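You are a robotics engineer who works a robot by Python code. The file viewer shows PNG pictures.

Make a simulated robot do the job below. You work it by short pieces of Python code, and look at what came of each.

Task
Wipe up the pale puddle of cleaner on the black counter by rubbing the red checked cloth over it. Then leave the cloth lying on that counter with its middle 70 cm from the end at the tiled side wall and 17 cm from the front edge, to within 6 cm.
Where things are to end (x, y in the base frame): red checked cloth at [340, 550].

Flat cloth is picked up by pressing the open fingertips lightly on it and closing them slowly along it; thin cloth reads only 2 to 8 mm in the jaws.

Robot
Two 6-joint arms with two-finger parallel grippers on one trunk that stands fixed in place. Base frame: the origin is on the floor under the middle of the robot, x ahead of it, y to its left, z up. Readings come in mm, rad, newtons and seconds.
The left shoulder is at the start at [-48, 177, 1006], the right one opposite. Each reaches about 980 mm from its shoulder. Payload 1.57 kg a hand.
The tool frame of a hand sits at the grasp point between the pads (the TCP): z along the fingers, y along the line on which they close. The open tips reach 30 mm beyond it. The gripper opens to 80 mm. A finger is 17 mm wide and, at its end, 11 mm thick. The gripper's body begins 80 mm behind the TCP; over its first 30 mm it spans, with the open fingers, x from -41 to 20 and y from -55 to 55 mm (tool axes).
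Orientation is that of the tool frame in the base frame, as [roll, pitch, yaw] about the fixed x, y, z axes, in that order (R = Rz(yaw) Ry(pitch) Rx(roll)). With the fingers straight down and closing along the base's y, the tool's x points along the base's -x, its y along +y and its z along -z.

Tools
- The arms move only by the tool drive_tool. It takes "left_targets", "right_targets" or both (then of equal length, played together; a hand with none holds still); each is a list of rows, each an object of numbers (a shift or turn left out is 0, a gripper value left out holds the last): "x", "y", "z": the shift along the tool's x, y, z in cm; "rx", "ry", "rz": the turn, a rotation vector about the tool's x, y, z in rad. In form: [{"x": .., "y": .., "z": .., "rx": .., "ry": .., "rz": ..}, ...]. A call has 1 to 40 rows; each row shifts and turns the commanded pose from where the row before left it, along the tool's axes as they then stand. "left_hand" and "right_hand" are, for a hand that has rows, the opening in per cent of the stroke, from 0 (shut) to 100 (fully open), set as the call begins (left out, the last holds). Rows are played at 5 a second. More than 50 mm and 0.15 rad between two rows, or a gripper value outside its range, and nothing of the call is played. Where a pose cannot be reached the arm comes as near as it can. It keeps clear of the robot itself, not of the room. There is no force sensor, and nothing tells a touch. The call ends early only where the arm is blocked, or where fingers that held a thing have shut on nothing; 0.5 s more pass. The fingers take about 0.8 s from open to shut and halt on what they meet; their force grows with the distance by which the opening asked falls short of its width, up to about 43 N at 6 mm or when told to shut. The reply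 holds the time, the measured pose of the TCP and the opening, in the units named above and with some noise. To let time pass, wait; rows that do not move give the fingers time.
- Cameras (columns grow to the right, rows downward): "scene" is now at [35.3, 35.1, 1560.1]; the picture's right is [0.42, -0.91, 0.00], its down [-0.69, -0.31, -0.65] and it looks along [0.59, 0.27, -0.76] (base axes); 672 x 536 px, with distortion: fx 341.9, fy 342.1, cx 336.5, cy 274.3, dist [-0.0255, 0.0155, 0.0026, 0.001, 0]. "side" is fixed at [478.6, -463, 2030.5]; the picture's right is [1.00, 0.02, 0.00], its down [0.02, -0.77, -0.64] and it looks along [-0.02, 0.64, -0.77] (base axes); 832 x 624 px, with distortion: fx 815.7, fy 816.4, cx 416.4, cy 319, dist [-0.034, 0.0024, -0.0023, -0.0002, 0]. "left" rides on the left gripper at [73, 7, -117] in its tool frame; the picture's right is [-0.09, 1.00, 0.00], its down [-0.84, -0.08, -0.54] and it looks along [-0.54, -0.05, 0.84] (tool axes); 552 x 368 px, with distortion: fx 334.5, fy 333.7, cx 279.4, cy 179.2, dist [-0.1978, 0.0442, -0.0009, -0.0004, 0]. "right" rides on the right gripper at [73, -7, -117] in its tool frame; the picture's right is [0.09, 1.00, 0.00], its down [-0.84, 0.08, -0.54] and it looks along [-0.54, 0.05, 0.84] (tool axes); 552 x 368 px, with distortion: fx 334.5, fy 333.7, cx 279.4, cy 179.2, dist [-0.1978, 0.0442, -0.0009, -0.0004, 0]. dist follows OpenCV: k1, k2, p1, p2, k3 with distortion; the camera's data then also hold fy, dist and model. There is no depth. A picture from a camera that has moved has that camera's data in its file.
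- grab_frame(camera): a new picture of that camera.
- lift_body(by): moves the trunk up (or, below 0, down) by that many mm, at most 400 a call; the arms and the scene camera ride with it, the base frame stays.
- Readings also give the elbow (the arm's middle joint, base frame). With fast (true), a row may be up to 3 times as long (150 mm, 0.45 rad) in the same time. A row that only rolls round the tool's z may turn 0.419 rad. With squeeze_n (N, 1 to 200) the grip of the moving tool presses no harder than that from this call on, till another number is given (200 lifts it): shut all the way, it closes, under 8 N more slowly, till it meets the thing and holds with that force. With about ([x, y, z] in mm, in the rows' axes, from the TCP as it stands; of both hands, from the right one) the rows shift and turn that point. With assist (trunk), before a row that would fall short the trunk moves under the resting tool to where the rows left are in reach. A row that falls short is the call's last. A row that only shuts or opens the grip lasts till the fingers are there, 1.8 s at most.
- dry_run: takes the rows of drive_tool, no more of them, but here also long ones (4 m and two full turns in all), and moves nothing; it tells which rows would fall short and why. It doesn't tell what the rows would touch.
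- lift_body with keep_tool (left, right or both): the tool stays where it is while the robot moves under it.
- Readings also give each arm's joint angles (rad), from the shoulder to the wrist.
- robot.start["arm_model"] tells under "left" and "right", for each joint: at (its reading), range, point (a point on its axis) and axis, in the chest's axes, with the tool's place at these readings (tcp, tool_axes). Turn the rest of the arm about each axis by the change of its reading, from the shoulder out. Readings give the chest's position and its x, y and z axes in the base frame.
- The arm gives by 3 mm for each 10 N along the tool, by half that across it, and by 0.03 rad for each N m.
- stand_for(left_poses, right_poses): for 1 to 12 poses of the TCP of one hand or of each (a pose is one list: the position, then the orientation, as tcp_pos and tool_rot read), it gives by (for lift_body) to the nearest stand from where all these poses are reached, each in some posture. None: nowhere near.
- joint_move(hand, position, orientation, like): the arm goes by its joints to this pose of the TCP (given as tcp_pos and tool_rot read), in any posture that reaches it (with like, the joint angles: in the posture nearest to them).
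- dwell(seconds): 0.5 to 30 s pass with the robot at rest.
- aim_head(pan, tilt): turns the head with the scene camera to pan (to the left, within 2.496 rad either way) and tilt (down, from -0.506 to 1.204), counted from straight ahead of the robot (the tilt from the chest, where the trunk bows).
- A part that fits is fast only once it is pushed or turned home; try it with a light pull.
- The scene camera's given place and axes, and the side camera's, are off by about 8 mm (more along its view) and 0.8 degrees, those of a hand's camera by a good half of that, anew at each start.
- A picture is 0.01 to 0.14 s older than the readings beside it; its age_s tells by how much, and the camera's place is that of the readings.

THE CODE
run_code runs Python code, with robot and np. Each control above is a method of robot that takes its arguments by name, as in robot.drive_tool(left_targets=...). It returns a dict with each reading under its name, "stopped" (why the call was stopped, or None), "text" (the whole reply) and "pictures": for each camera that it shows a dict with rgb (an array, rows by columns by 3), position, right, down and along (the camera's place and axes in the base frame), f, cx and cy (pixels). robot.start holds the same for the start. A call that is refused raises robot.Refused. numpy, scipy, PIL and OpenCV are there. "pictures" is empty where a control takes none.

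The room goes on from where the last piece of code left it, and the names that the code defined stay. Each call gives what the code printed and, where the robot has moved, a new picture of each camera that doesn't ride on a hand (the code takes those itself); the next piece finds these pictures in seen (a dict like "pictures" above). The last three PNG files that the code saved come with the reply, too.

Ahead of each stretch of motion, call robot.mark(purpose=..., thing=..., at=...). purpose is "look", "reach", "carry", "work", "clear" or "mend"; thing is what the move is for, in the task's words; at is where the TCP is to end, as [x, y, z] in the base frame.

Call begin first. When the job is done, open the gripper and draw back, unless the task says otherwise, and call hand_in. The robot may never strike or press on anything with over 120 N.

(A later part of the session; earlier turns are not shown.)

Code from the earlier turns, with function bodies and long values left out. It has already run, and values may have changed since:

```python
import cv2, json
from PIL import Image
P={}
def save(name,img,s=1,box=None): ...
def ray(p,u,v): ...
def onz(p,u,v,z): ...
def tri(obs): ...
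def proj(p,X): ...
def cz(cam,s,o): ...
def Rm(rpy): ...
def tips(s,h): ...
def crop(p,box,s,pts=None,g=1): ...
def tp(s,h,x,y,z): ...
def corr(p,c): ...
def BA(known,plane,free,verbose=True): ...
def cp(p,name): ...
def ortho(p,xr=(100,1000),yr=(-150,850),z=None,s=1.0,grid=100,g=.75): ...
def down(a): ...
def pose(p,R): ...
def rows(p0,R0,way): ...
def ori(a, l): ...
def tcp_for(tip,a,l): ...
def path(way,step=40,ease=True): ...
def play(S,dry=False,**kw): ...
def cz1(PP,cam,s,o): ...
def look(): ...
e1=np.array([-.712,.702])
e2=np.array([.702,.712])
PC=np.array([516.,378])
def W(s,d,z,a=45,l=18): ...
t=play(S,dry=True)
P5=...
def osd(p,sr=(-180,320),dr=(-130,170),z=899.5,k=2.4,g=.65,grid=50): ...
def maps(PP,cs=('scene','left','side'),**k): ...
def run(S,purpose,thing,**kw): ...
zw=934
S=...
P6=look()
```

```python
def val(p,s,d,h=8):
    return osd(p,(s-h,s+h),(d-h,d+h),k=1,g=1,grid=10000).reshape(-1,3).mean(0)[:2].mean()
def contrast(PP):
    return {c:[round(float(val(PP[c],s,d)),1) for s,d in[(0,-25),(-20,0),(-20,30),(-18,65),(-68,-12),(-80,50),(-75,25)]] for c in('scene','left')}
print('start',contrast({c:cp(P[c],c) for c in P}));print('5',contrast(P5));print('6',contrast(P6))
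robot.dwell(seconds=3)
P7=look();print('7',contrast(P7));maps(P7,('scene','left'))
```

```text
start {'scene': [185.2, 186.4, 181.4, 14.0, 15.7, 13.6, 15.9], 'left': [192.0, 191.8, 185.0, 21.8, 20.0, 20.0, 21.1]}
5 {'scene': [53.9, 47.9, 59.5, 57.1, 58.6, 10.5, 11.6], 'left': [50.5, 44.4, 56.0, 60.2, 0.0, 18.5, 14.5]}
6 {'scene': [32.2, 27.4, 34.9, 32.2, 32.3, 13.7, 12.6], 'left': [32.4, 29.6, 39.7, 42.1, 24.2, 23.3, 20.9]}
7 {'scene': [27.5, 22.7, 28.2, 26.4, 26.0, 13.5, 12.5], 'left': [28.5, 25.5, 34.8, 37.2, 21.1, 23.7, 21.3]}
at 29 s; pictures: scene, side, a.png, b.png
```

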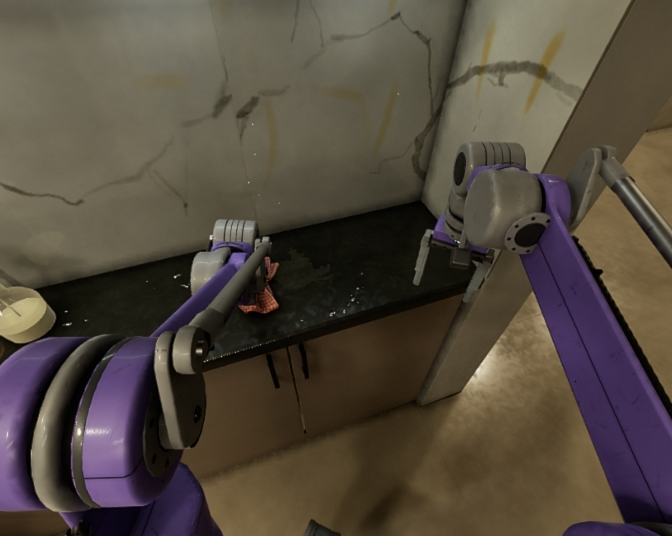

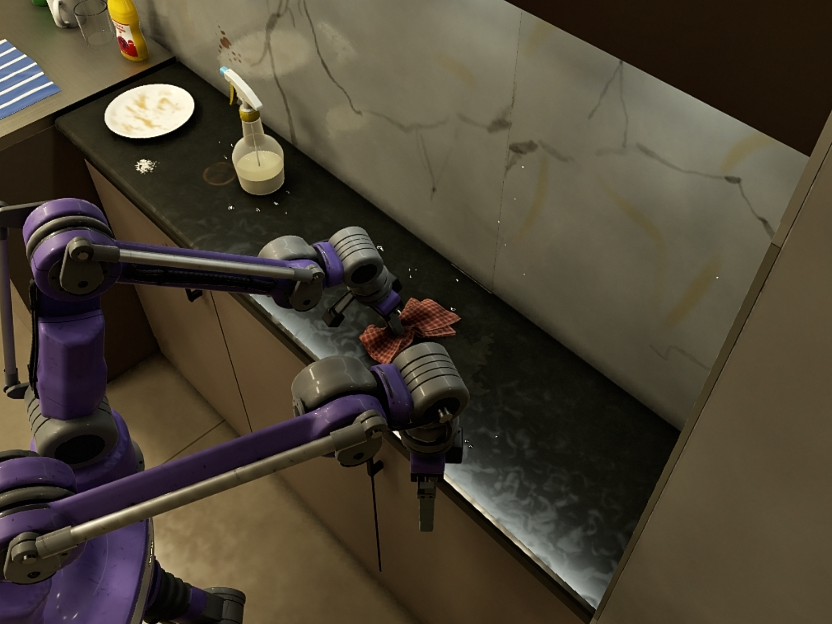

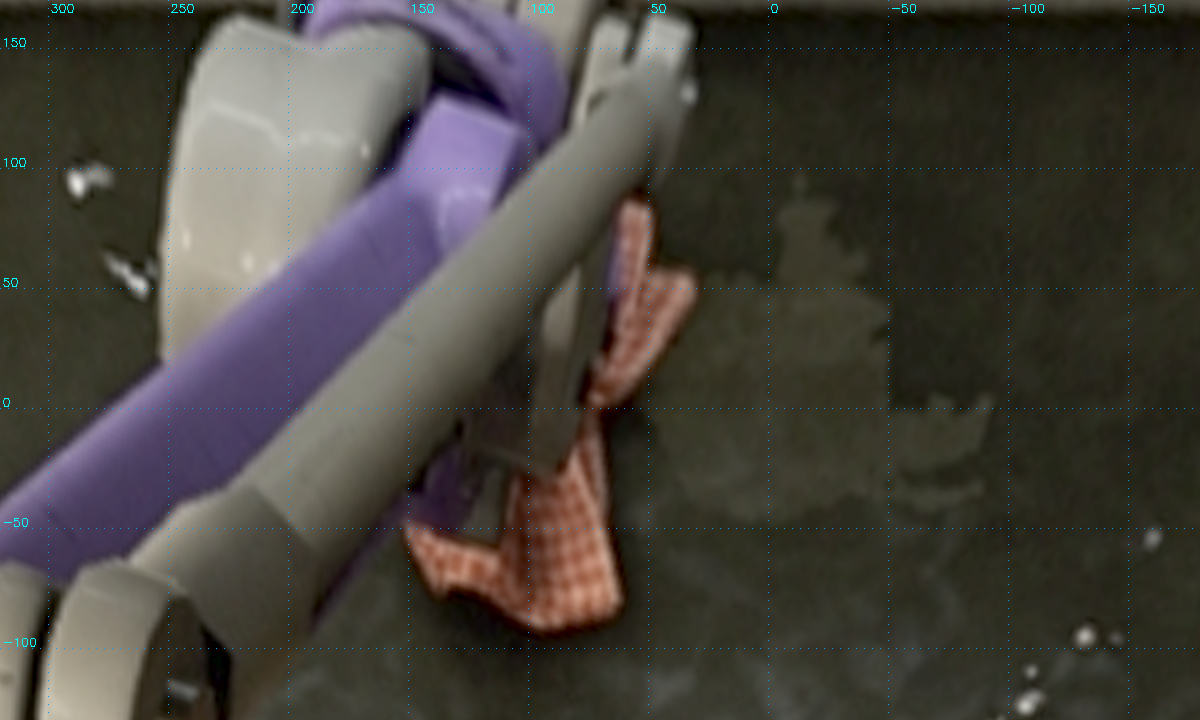

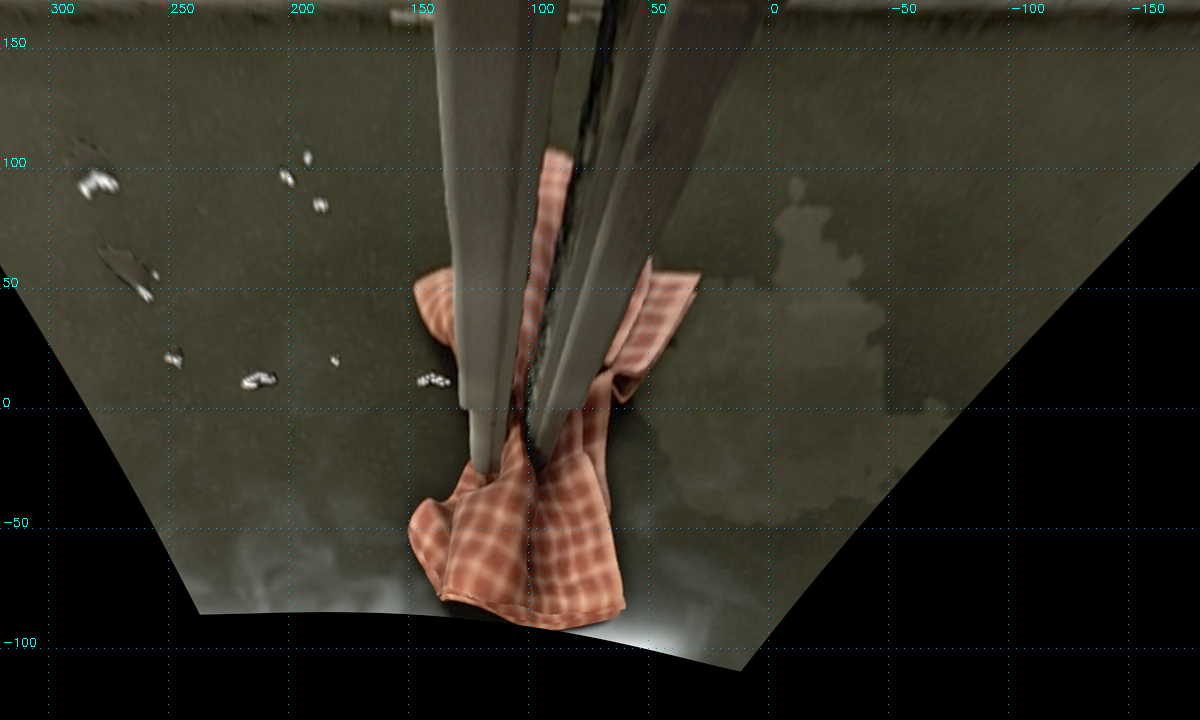

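```python
S=path([W(124,-21,952),W(180,-17,960),W(238,-14,952),W(251,-13,936)],26)
r=run(S,'carry','red checked cloth')
P8=look();maps(P8,sr=(-130,370))
```

```text
t 31.2 stop None cmd [321.6 538.4 936. ] meas [321.9, 535.7, 939.8] dR [ 0.004 -0.005 -0.002] open 6.1
at 31 s; pictures: scene, side, a.png, b.png, c.png
```

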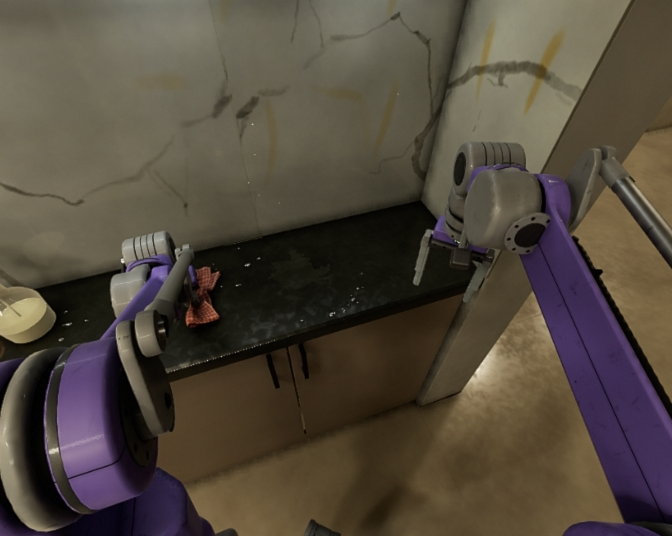

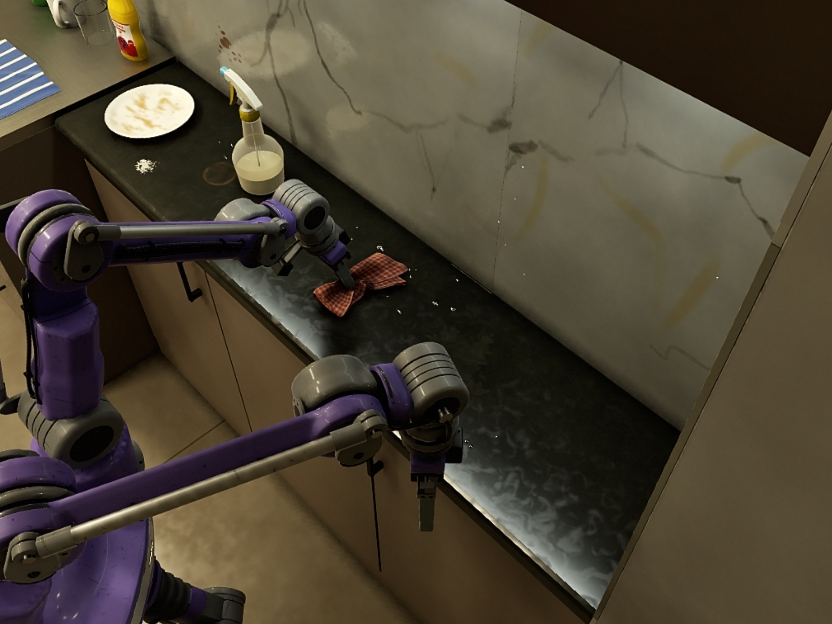

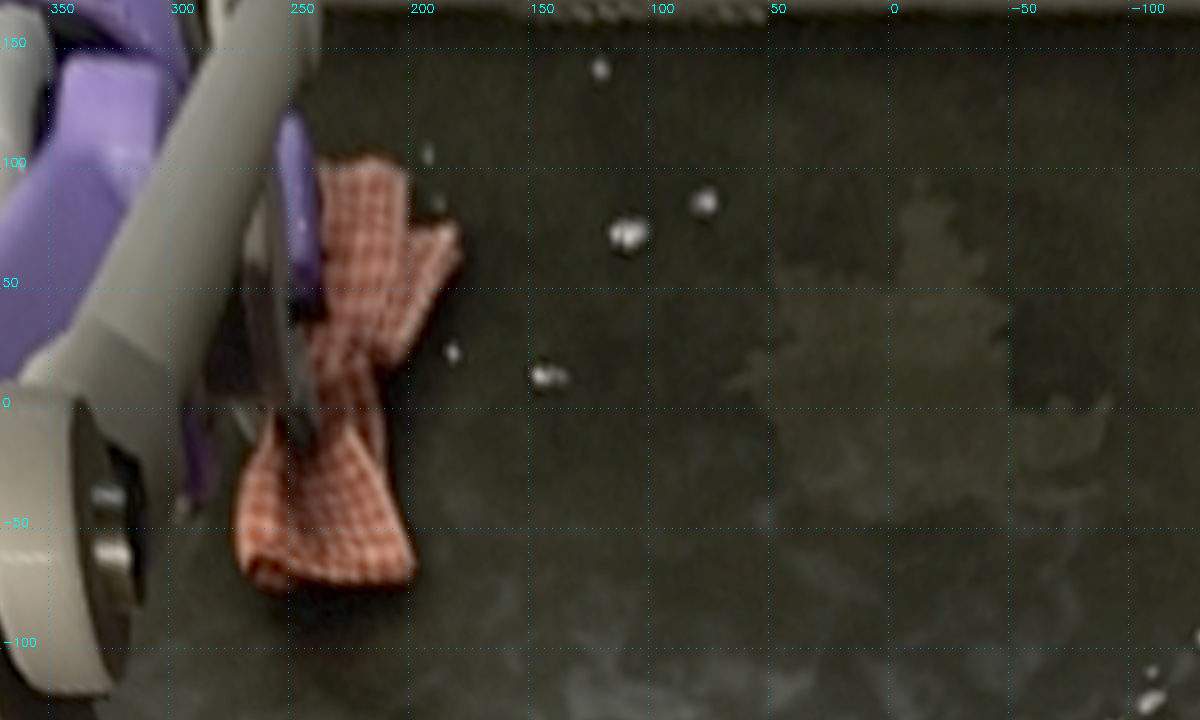

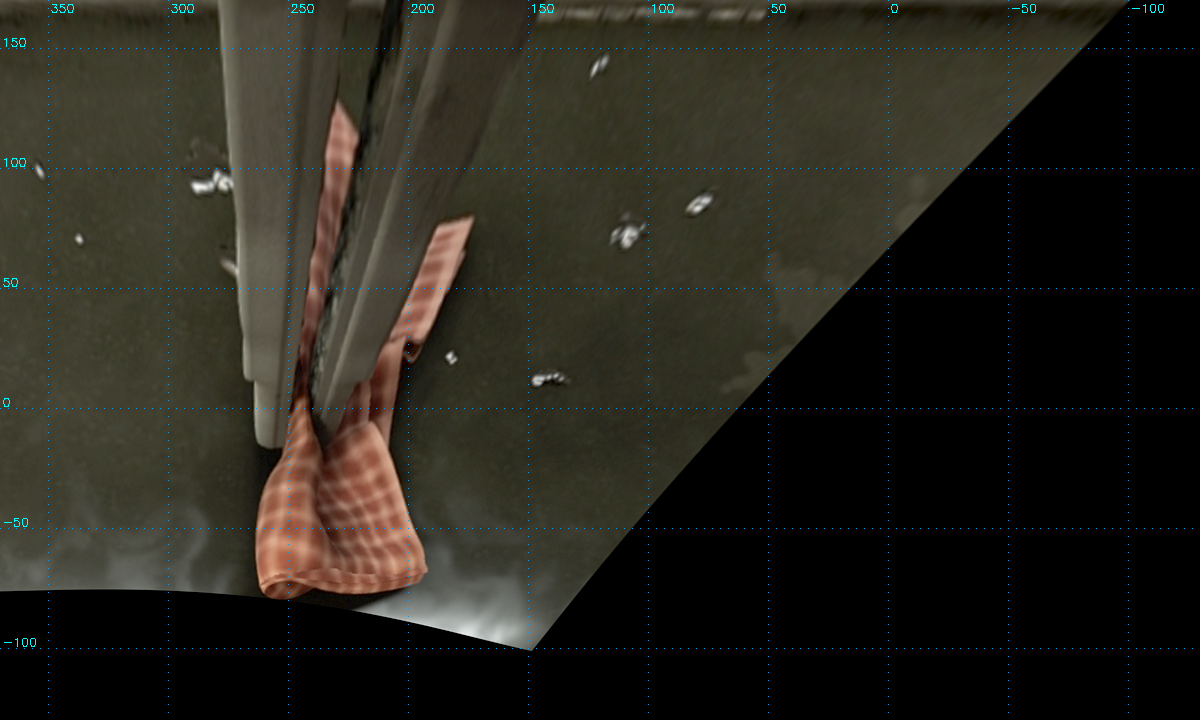

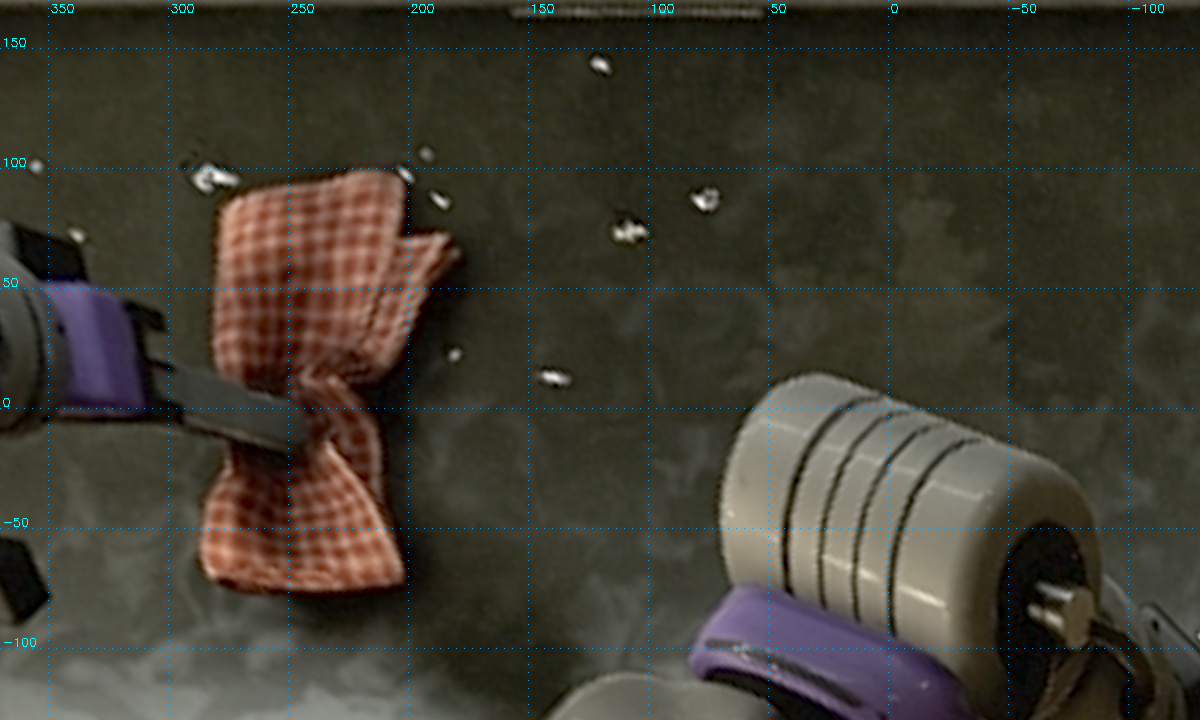

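```python
S=np.array([W(262,-13,940),W(272,-13,945),W(279,-15,957),W(281,-21,980),W(281,-32,1010),W(281,-48,1042),W(281,-64,1066),W(281,-74,1078)])
r=run(S,'clear','red checked cloth',left_hand=100)
robot.dwell(seconds=2)
P9=look();maps(P9,sr=(-130,370),z=908);print(contrast(P9))
for c in('scene','side','left'):
    im=P9[c]['rgb'].astype(float);m=((im[...,0]>1.55*im[...,1])&(im[...,0]>1.7*im[...,2])&(im[...,0]>45)).astype(np.uint8)
    m=cv2.morphologyEx(m,cv2.MORPH_CLOSE,np.ones((5,5),np.uint8))
    n,lab,stt,cen=cv2.connectedComponentsWithStats(m);u0=proj(P9[c],[340,550,908])[0]
    ks=[k for k in range(1,n) if stt[k,4]>150]
    if ks:
        k=min(ks,key=lambda k:np.linalg.norm(cen[k]-u0));print(c,stt[k,4],onz(P9[c],*cen[k],912).round())
```

```text
t 33.1 stop None cmd [ 257.4  516.  1078. ] meas [256.6, 514.1, 1079.8] dR [-0.003  0.002 -0.003] open 79.8
{'scene': [23.1, 18.2, 21.2, 19.6, 18.8, 13.8, 13.0], 'left': [27.2, 23.0, 27.2, 27.9, 0.0, 22.4, 9.8]}
scene 1706 [339. 545. 912.]
side 2842 [341. 548. 912.]
left 9815 [330. 537. 912.]
at 35 s; pictures: scene, side, a.png, b.png, c.png
```

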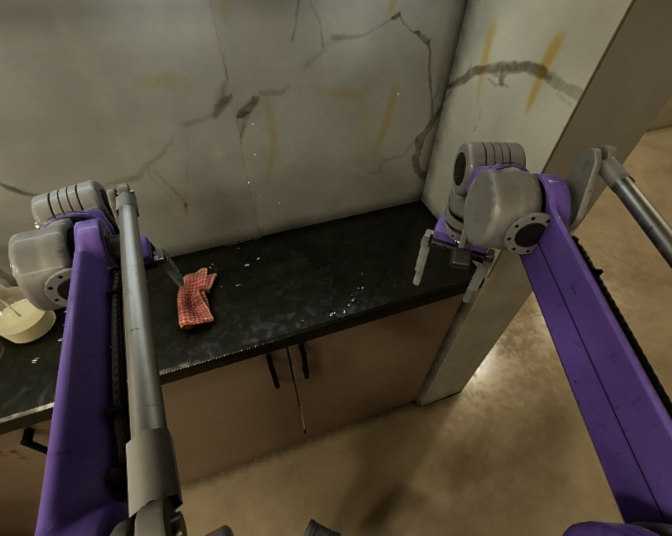

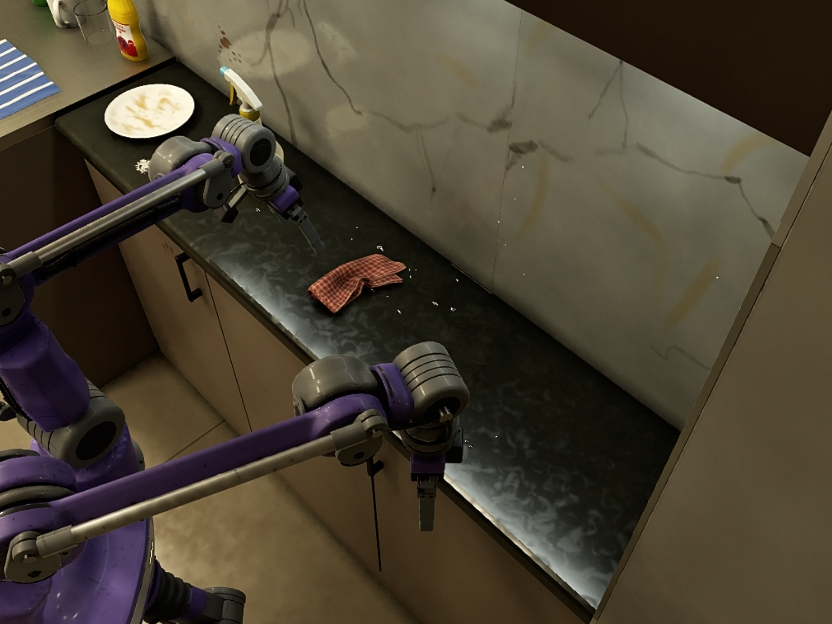

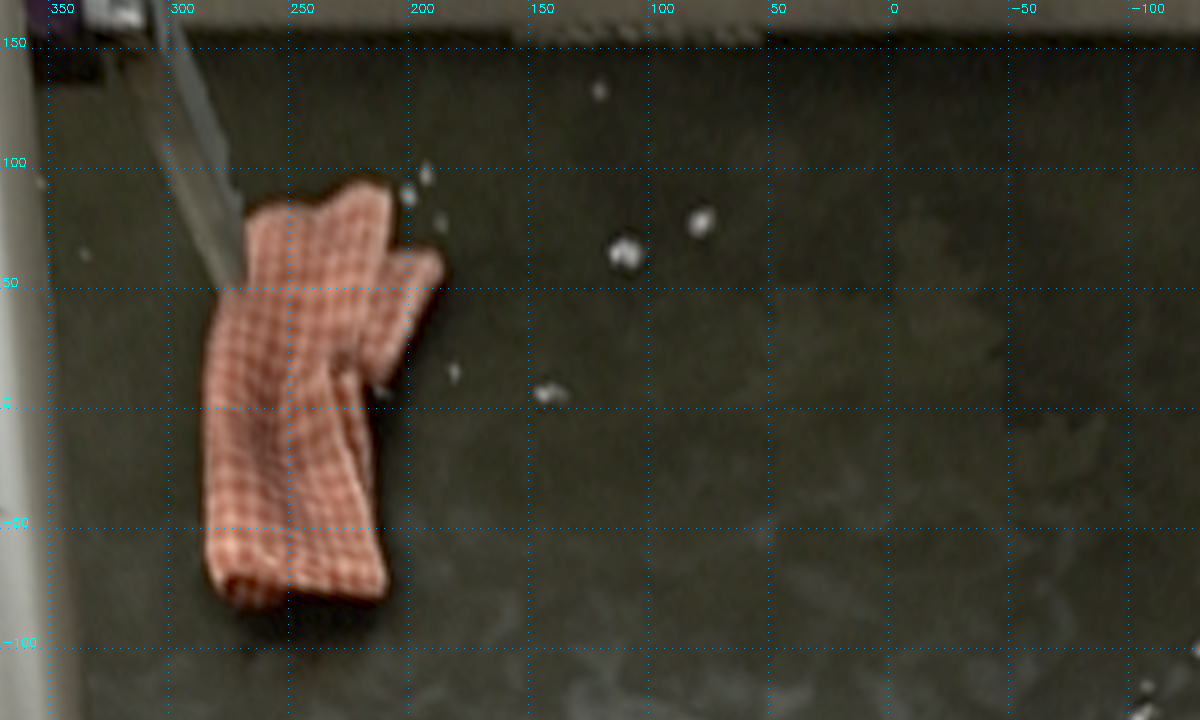

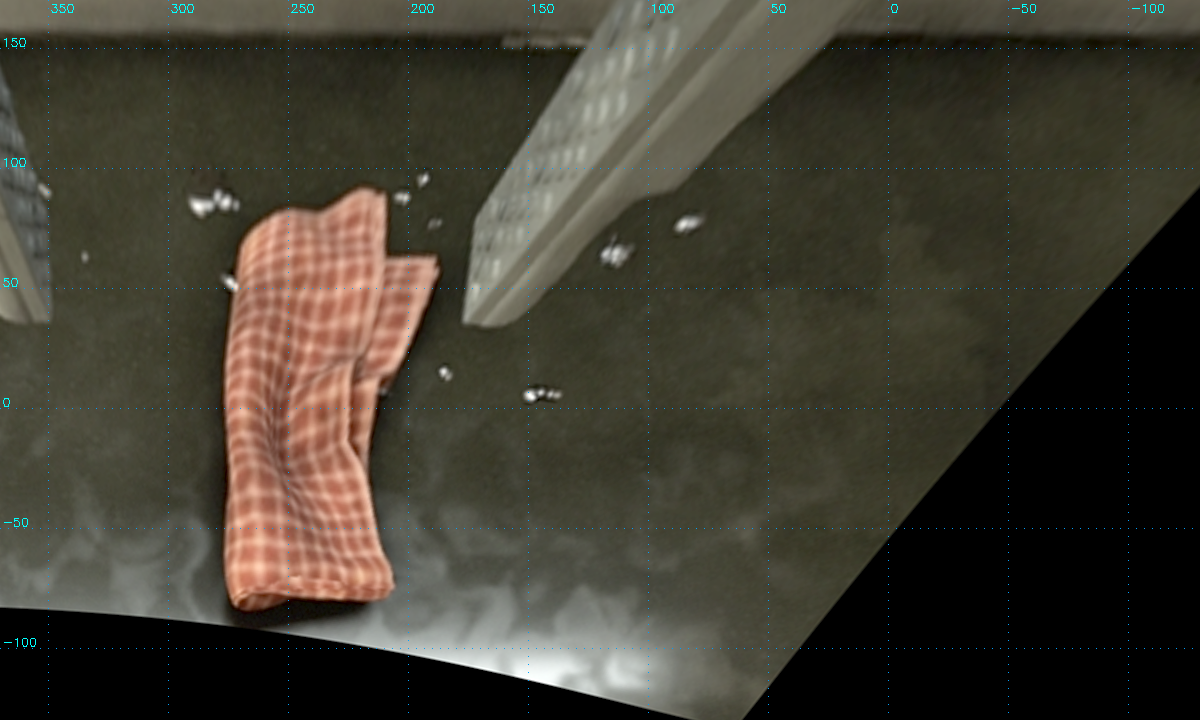

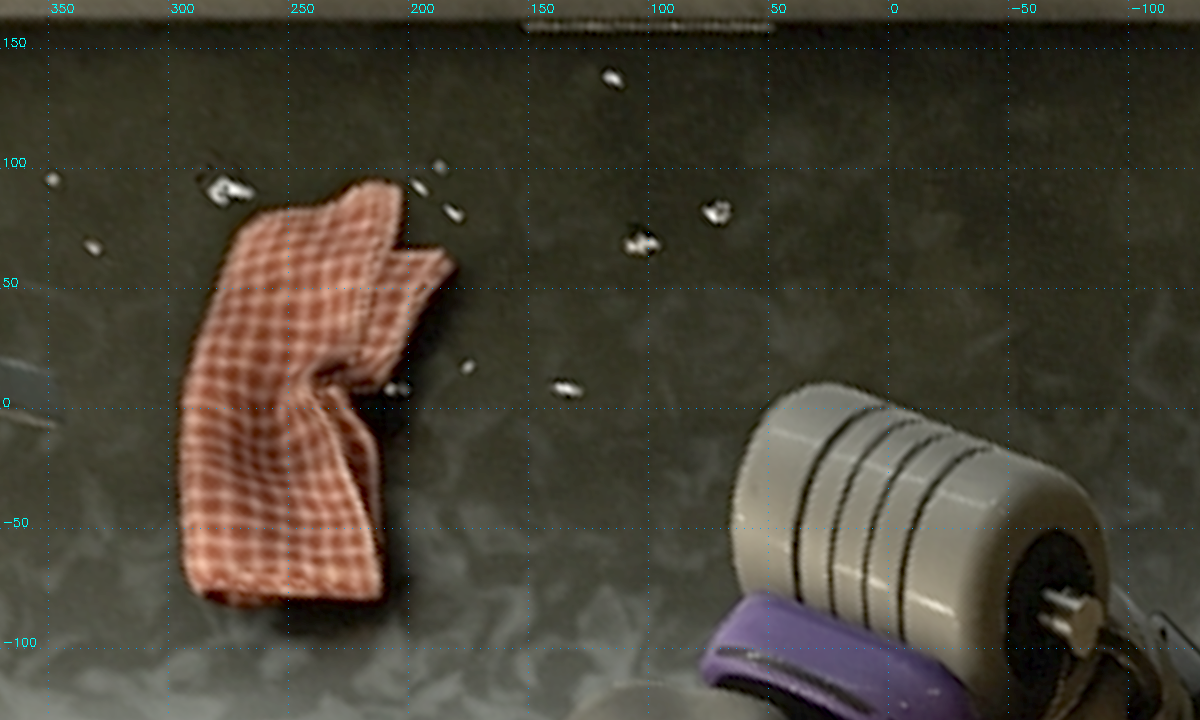

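Request:
hand_in()

```text
Handed in.
```

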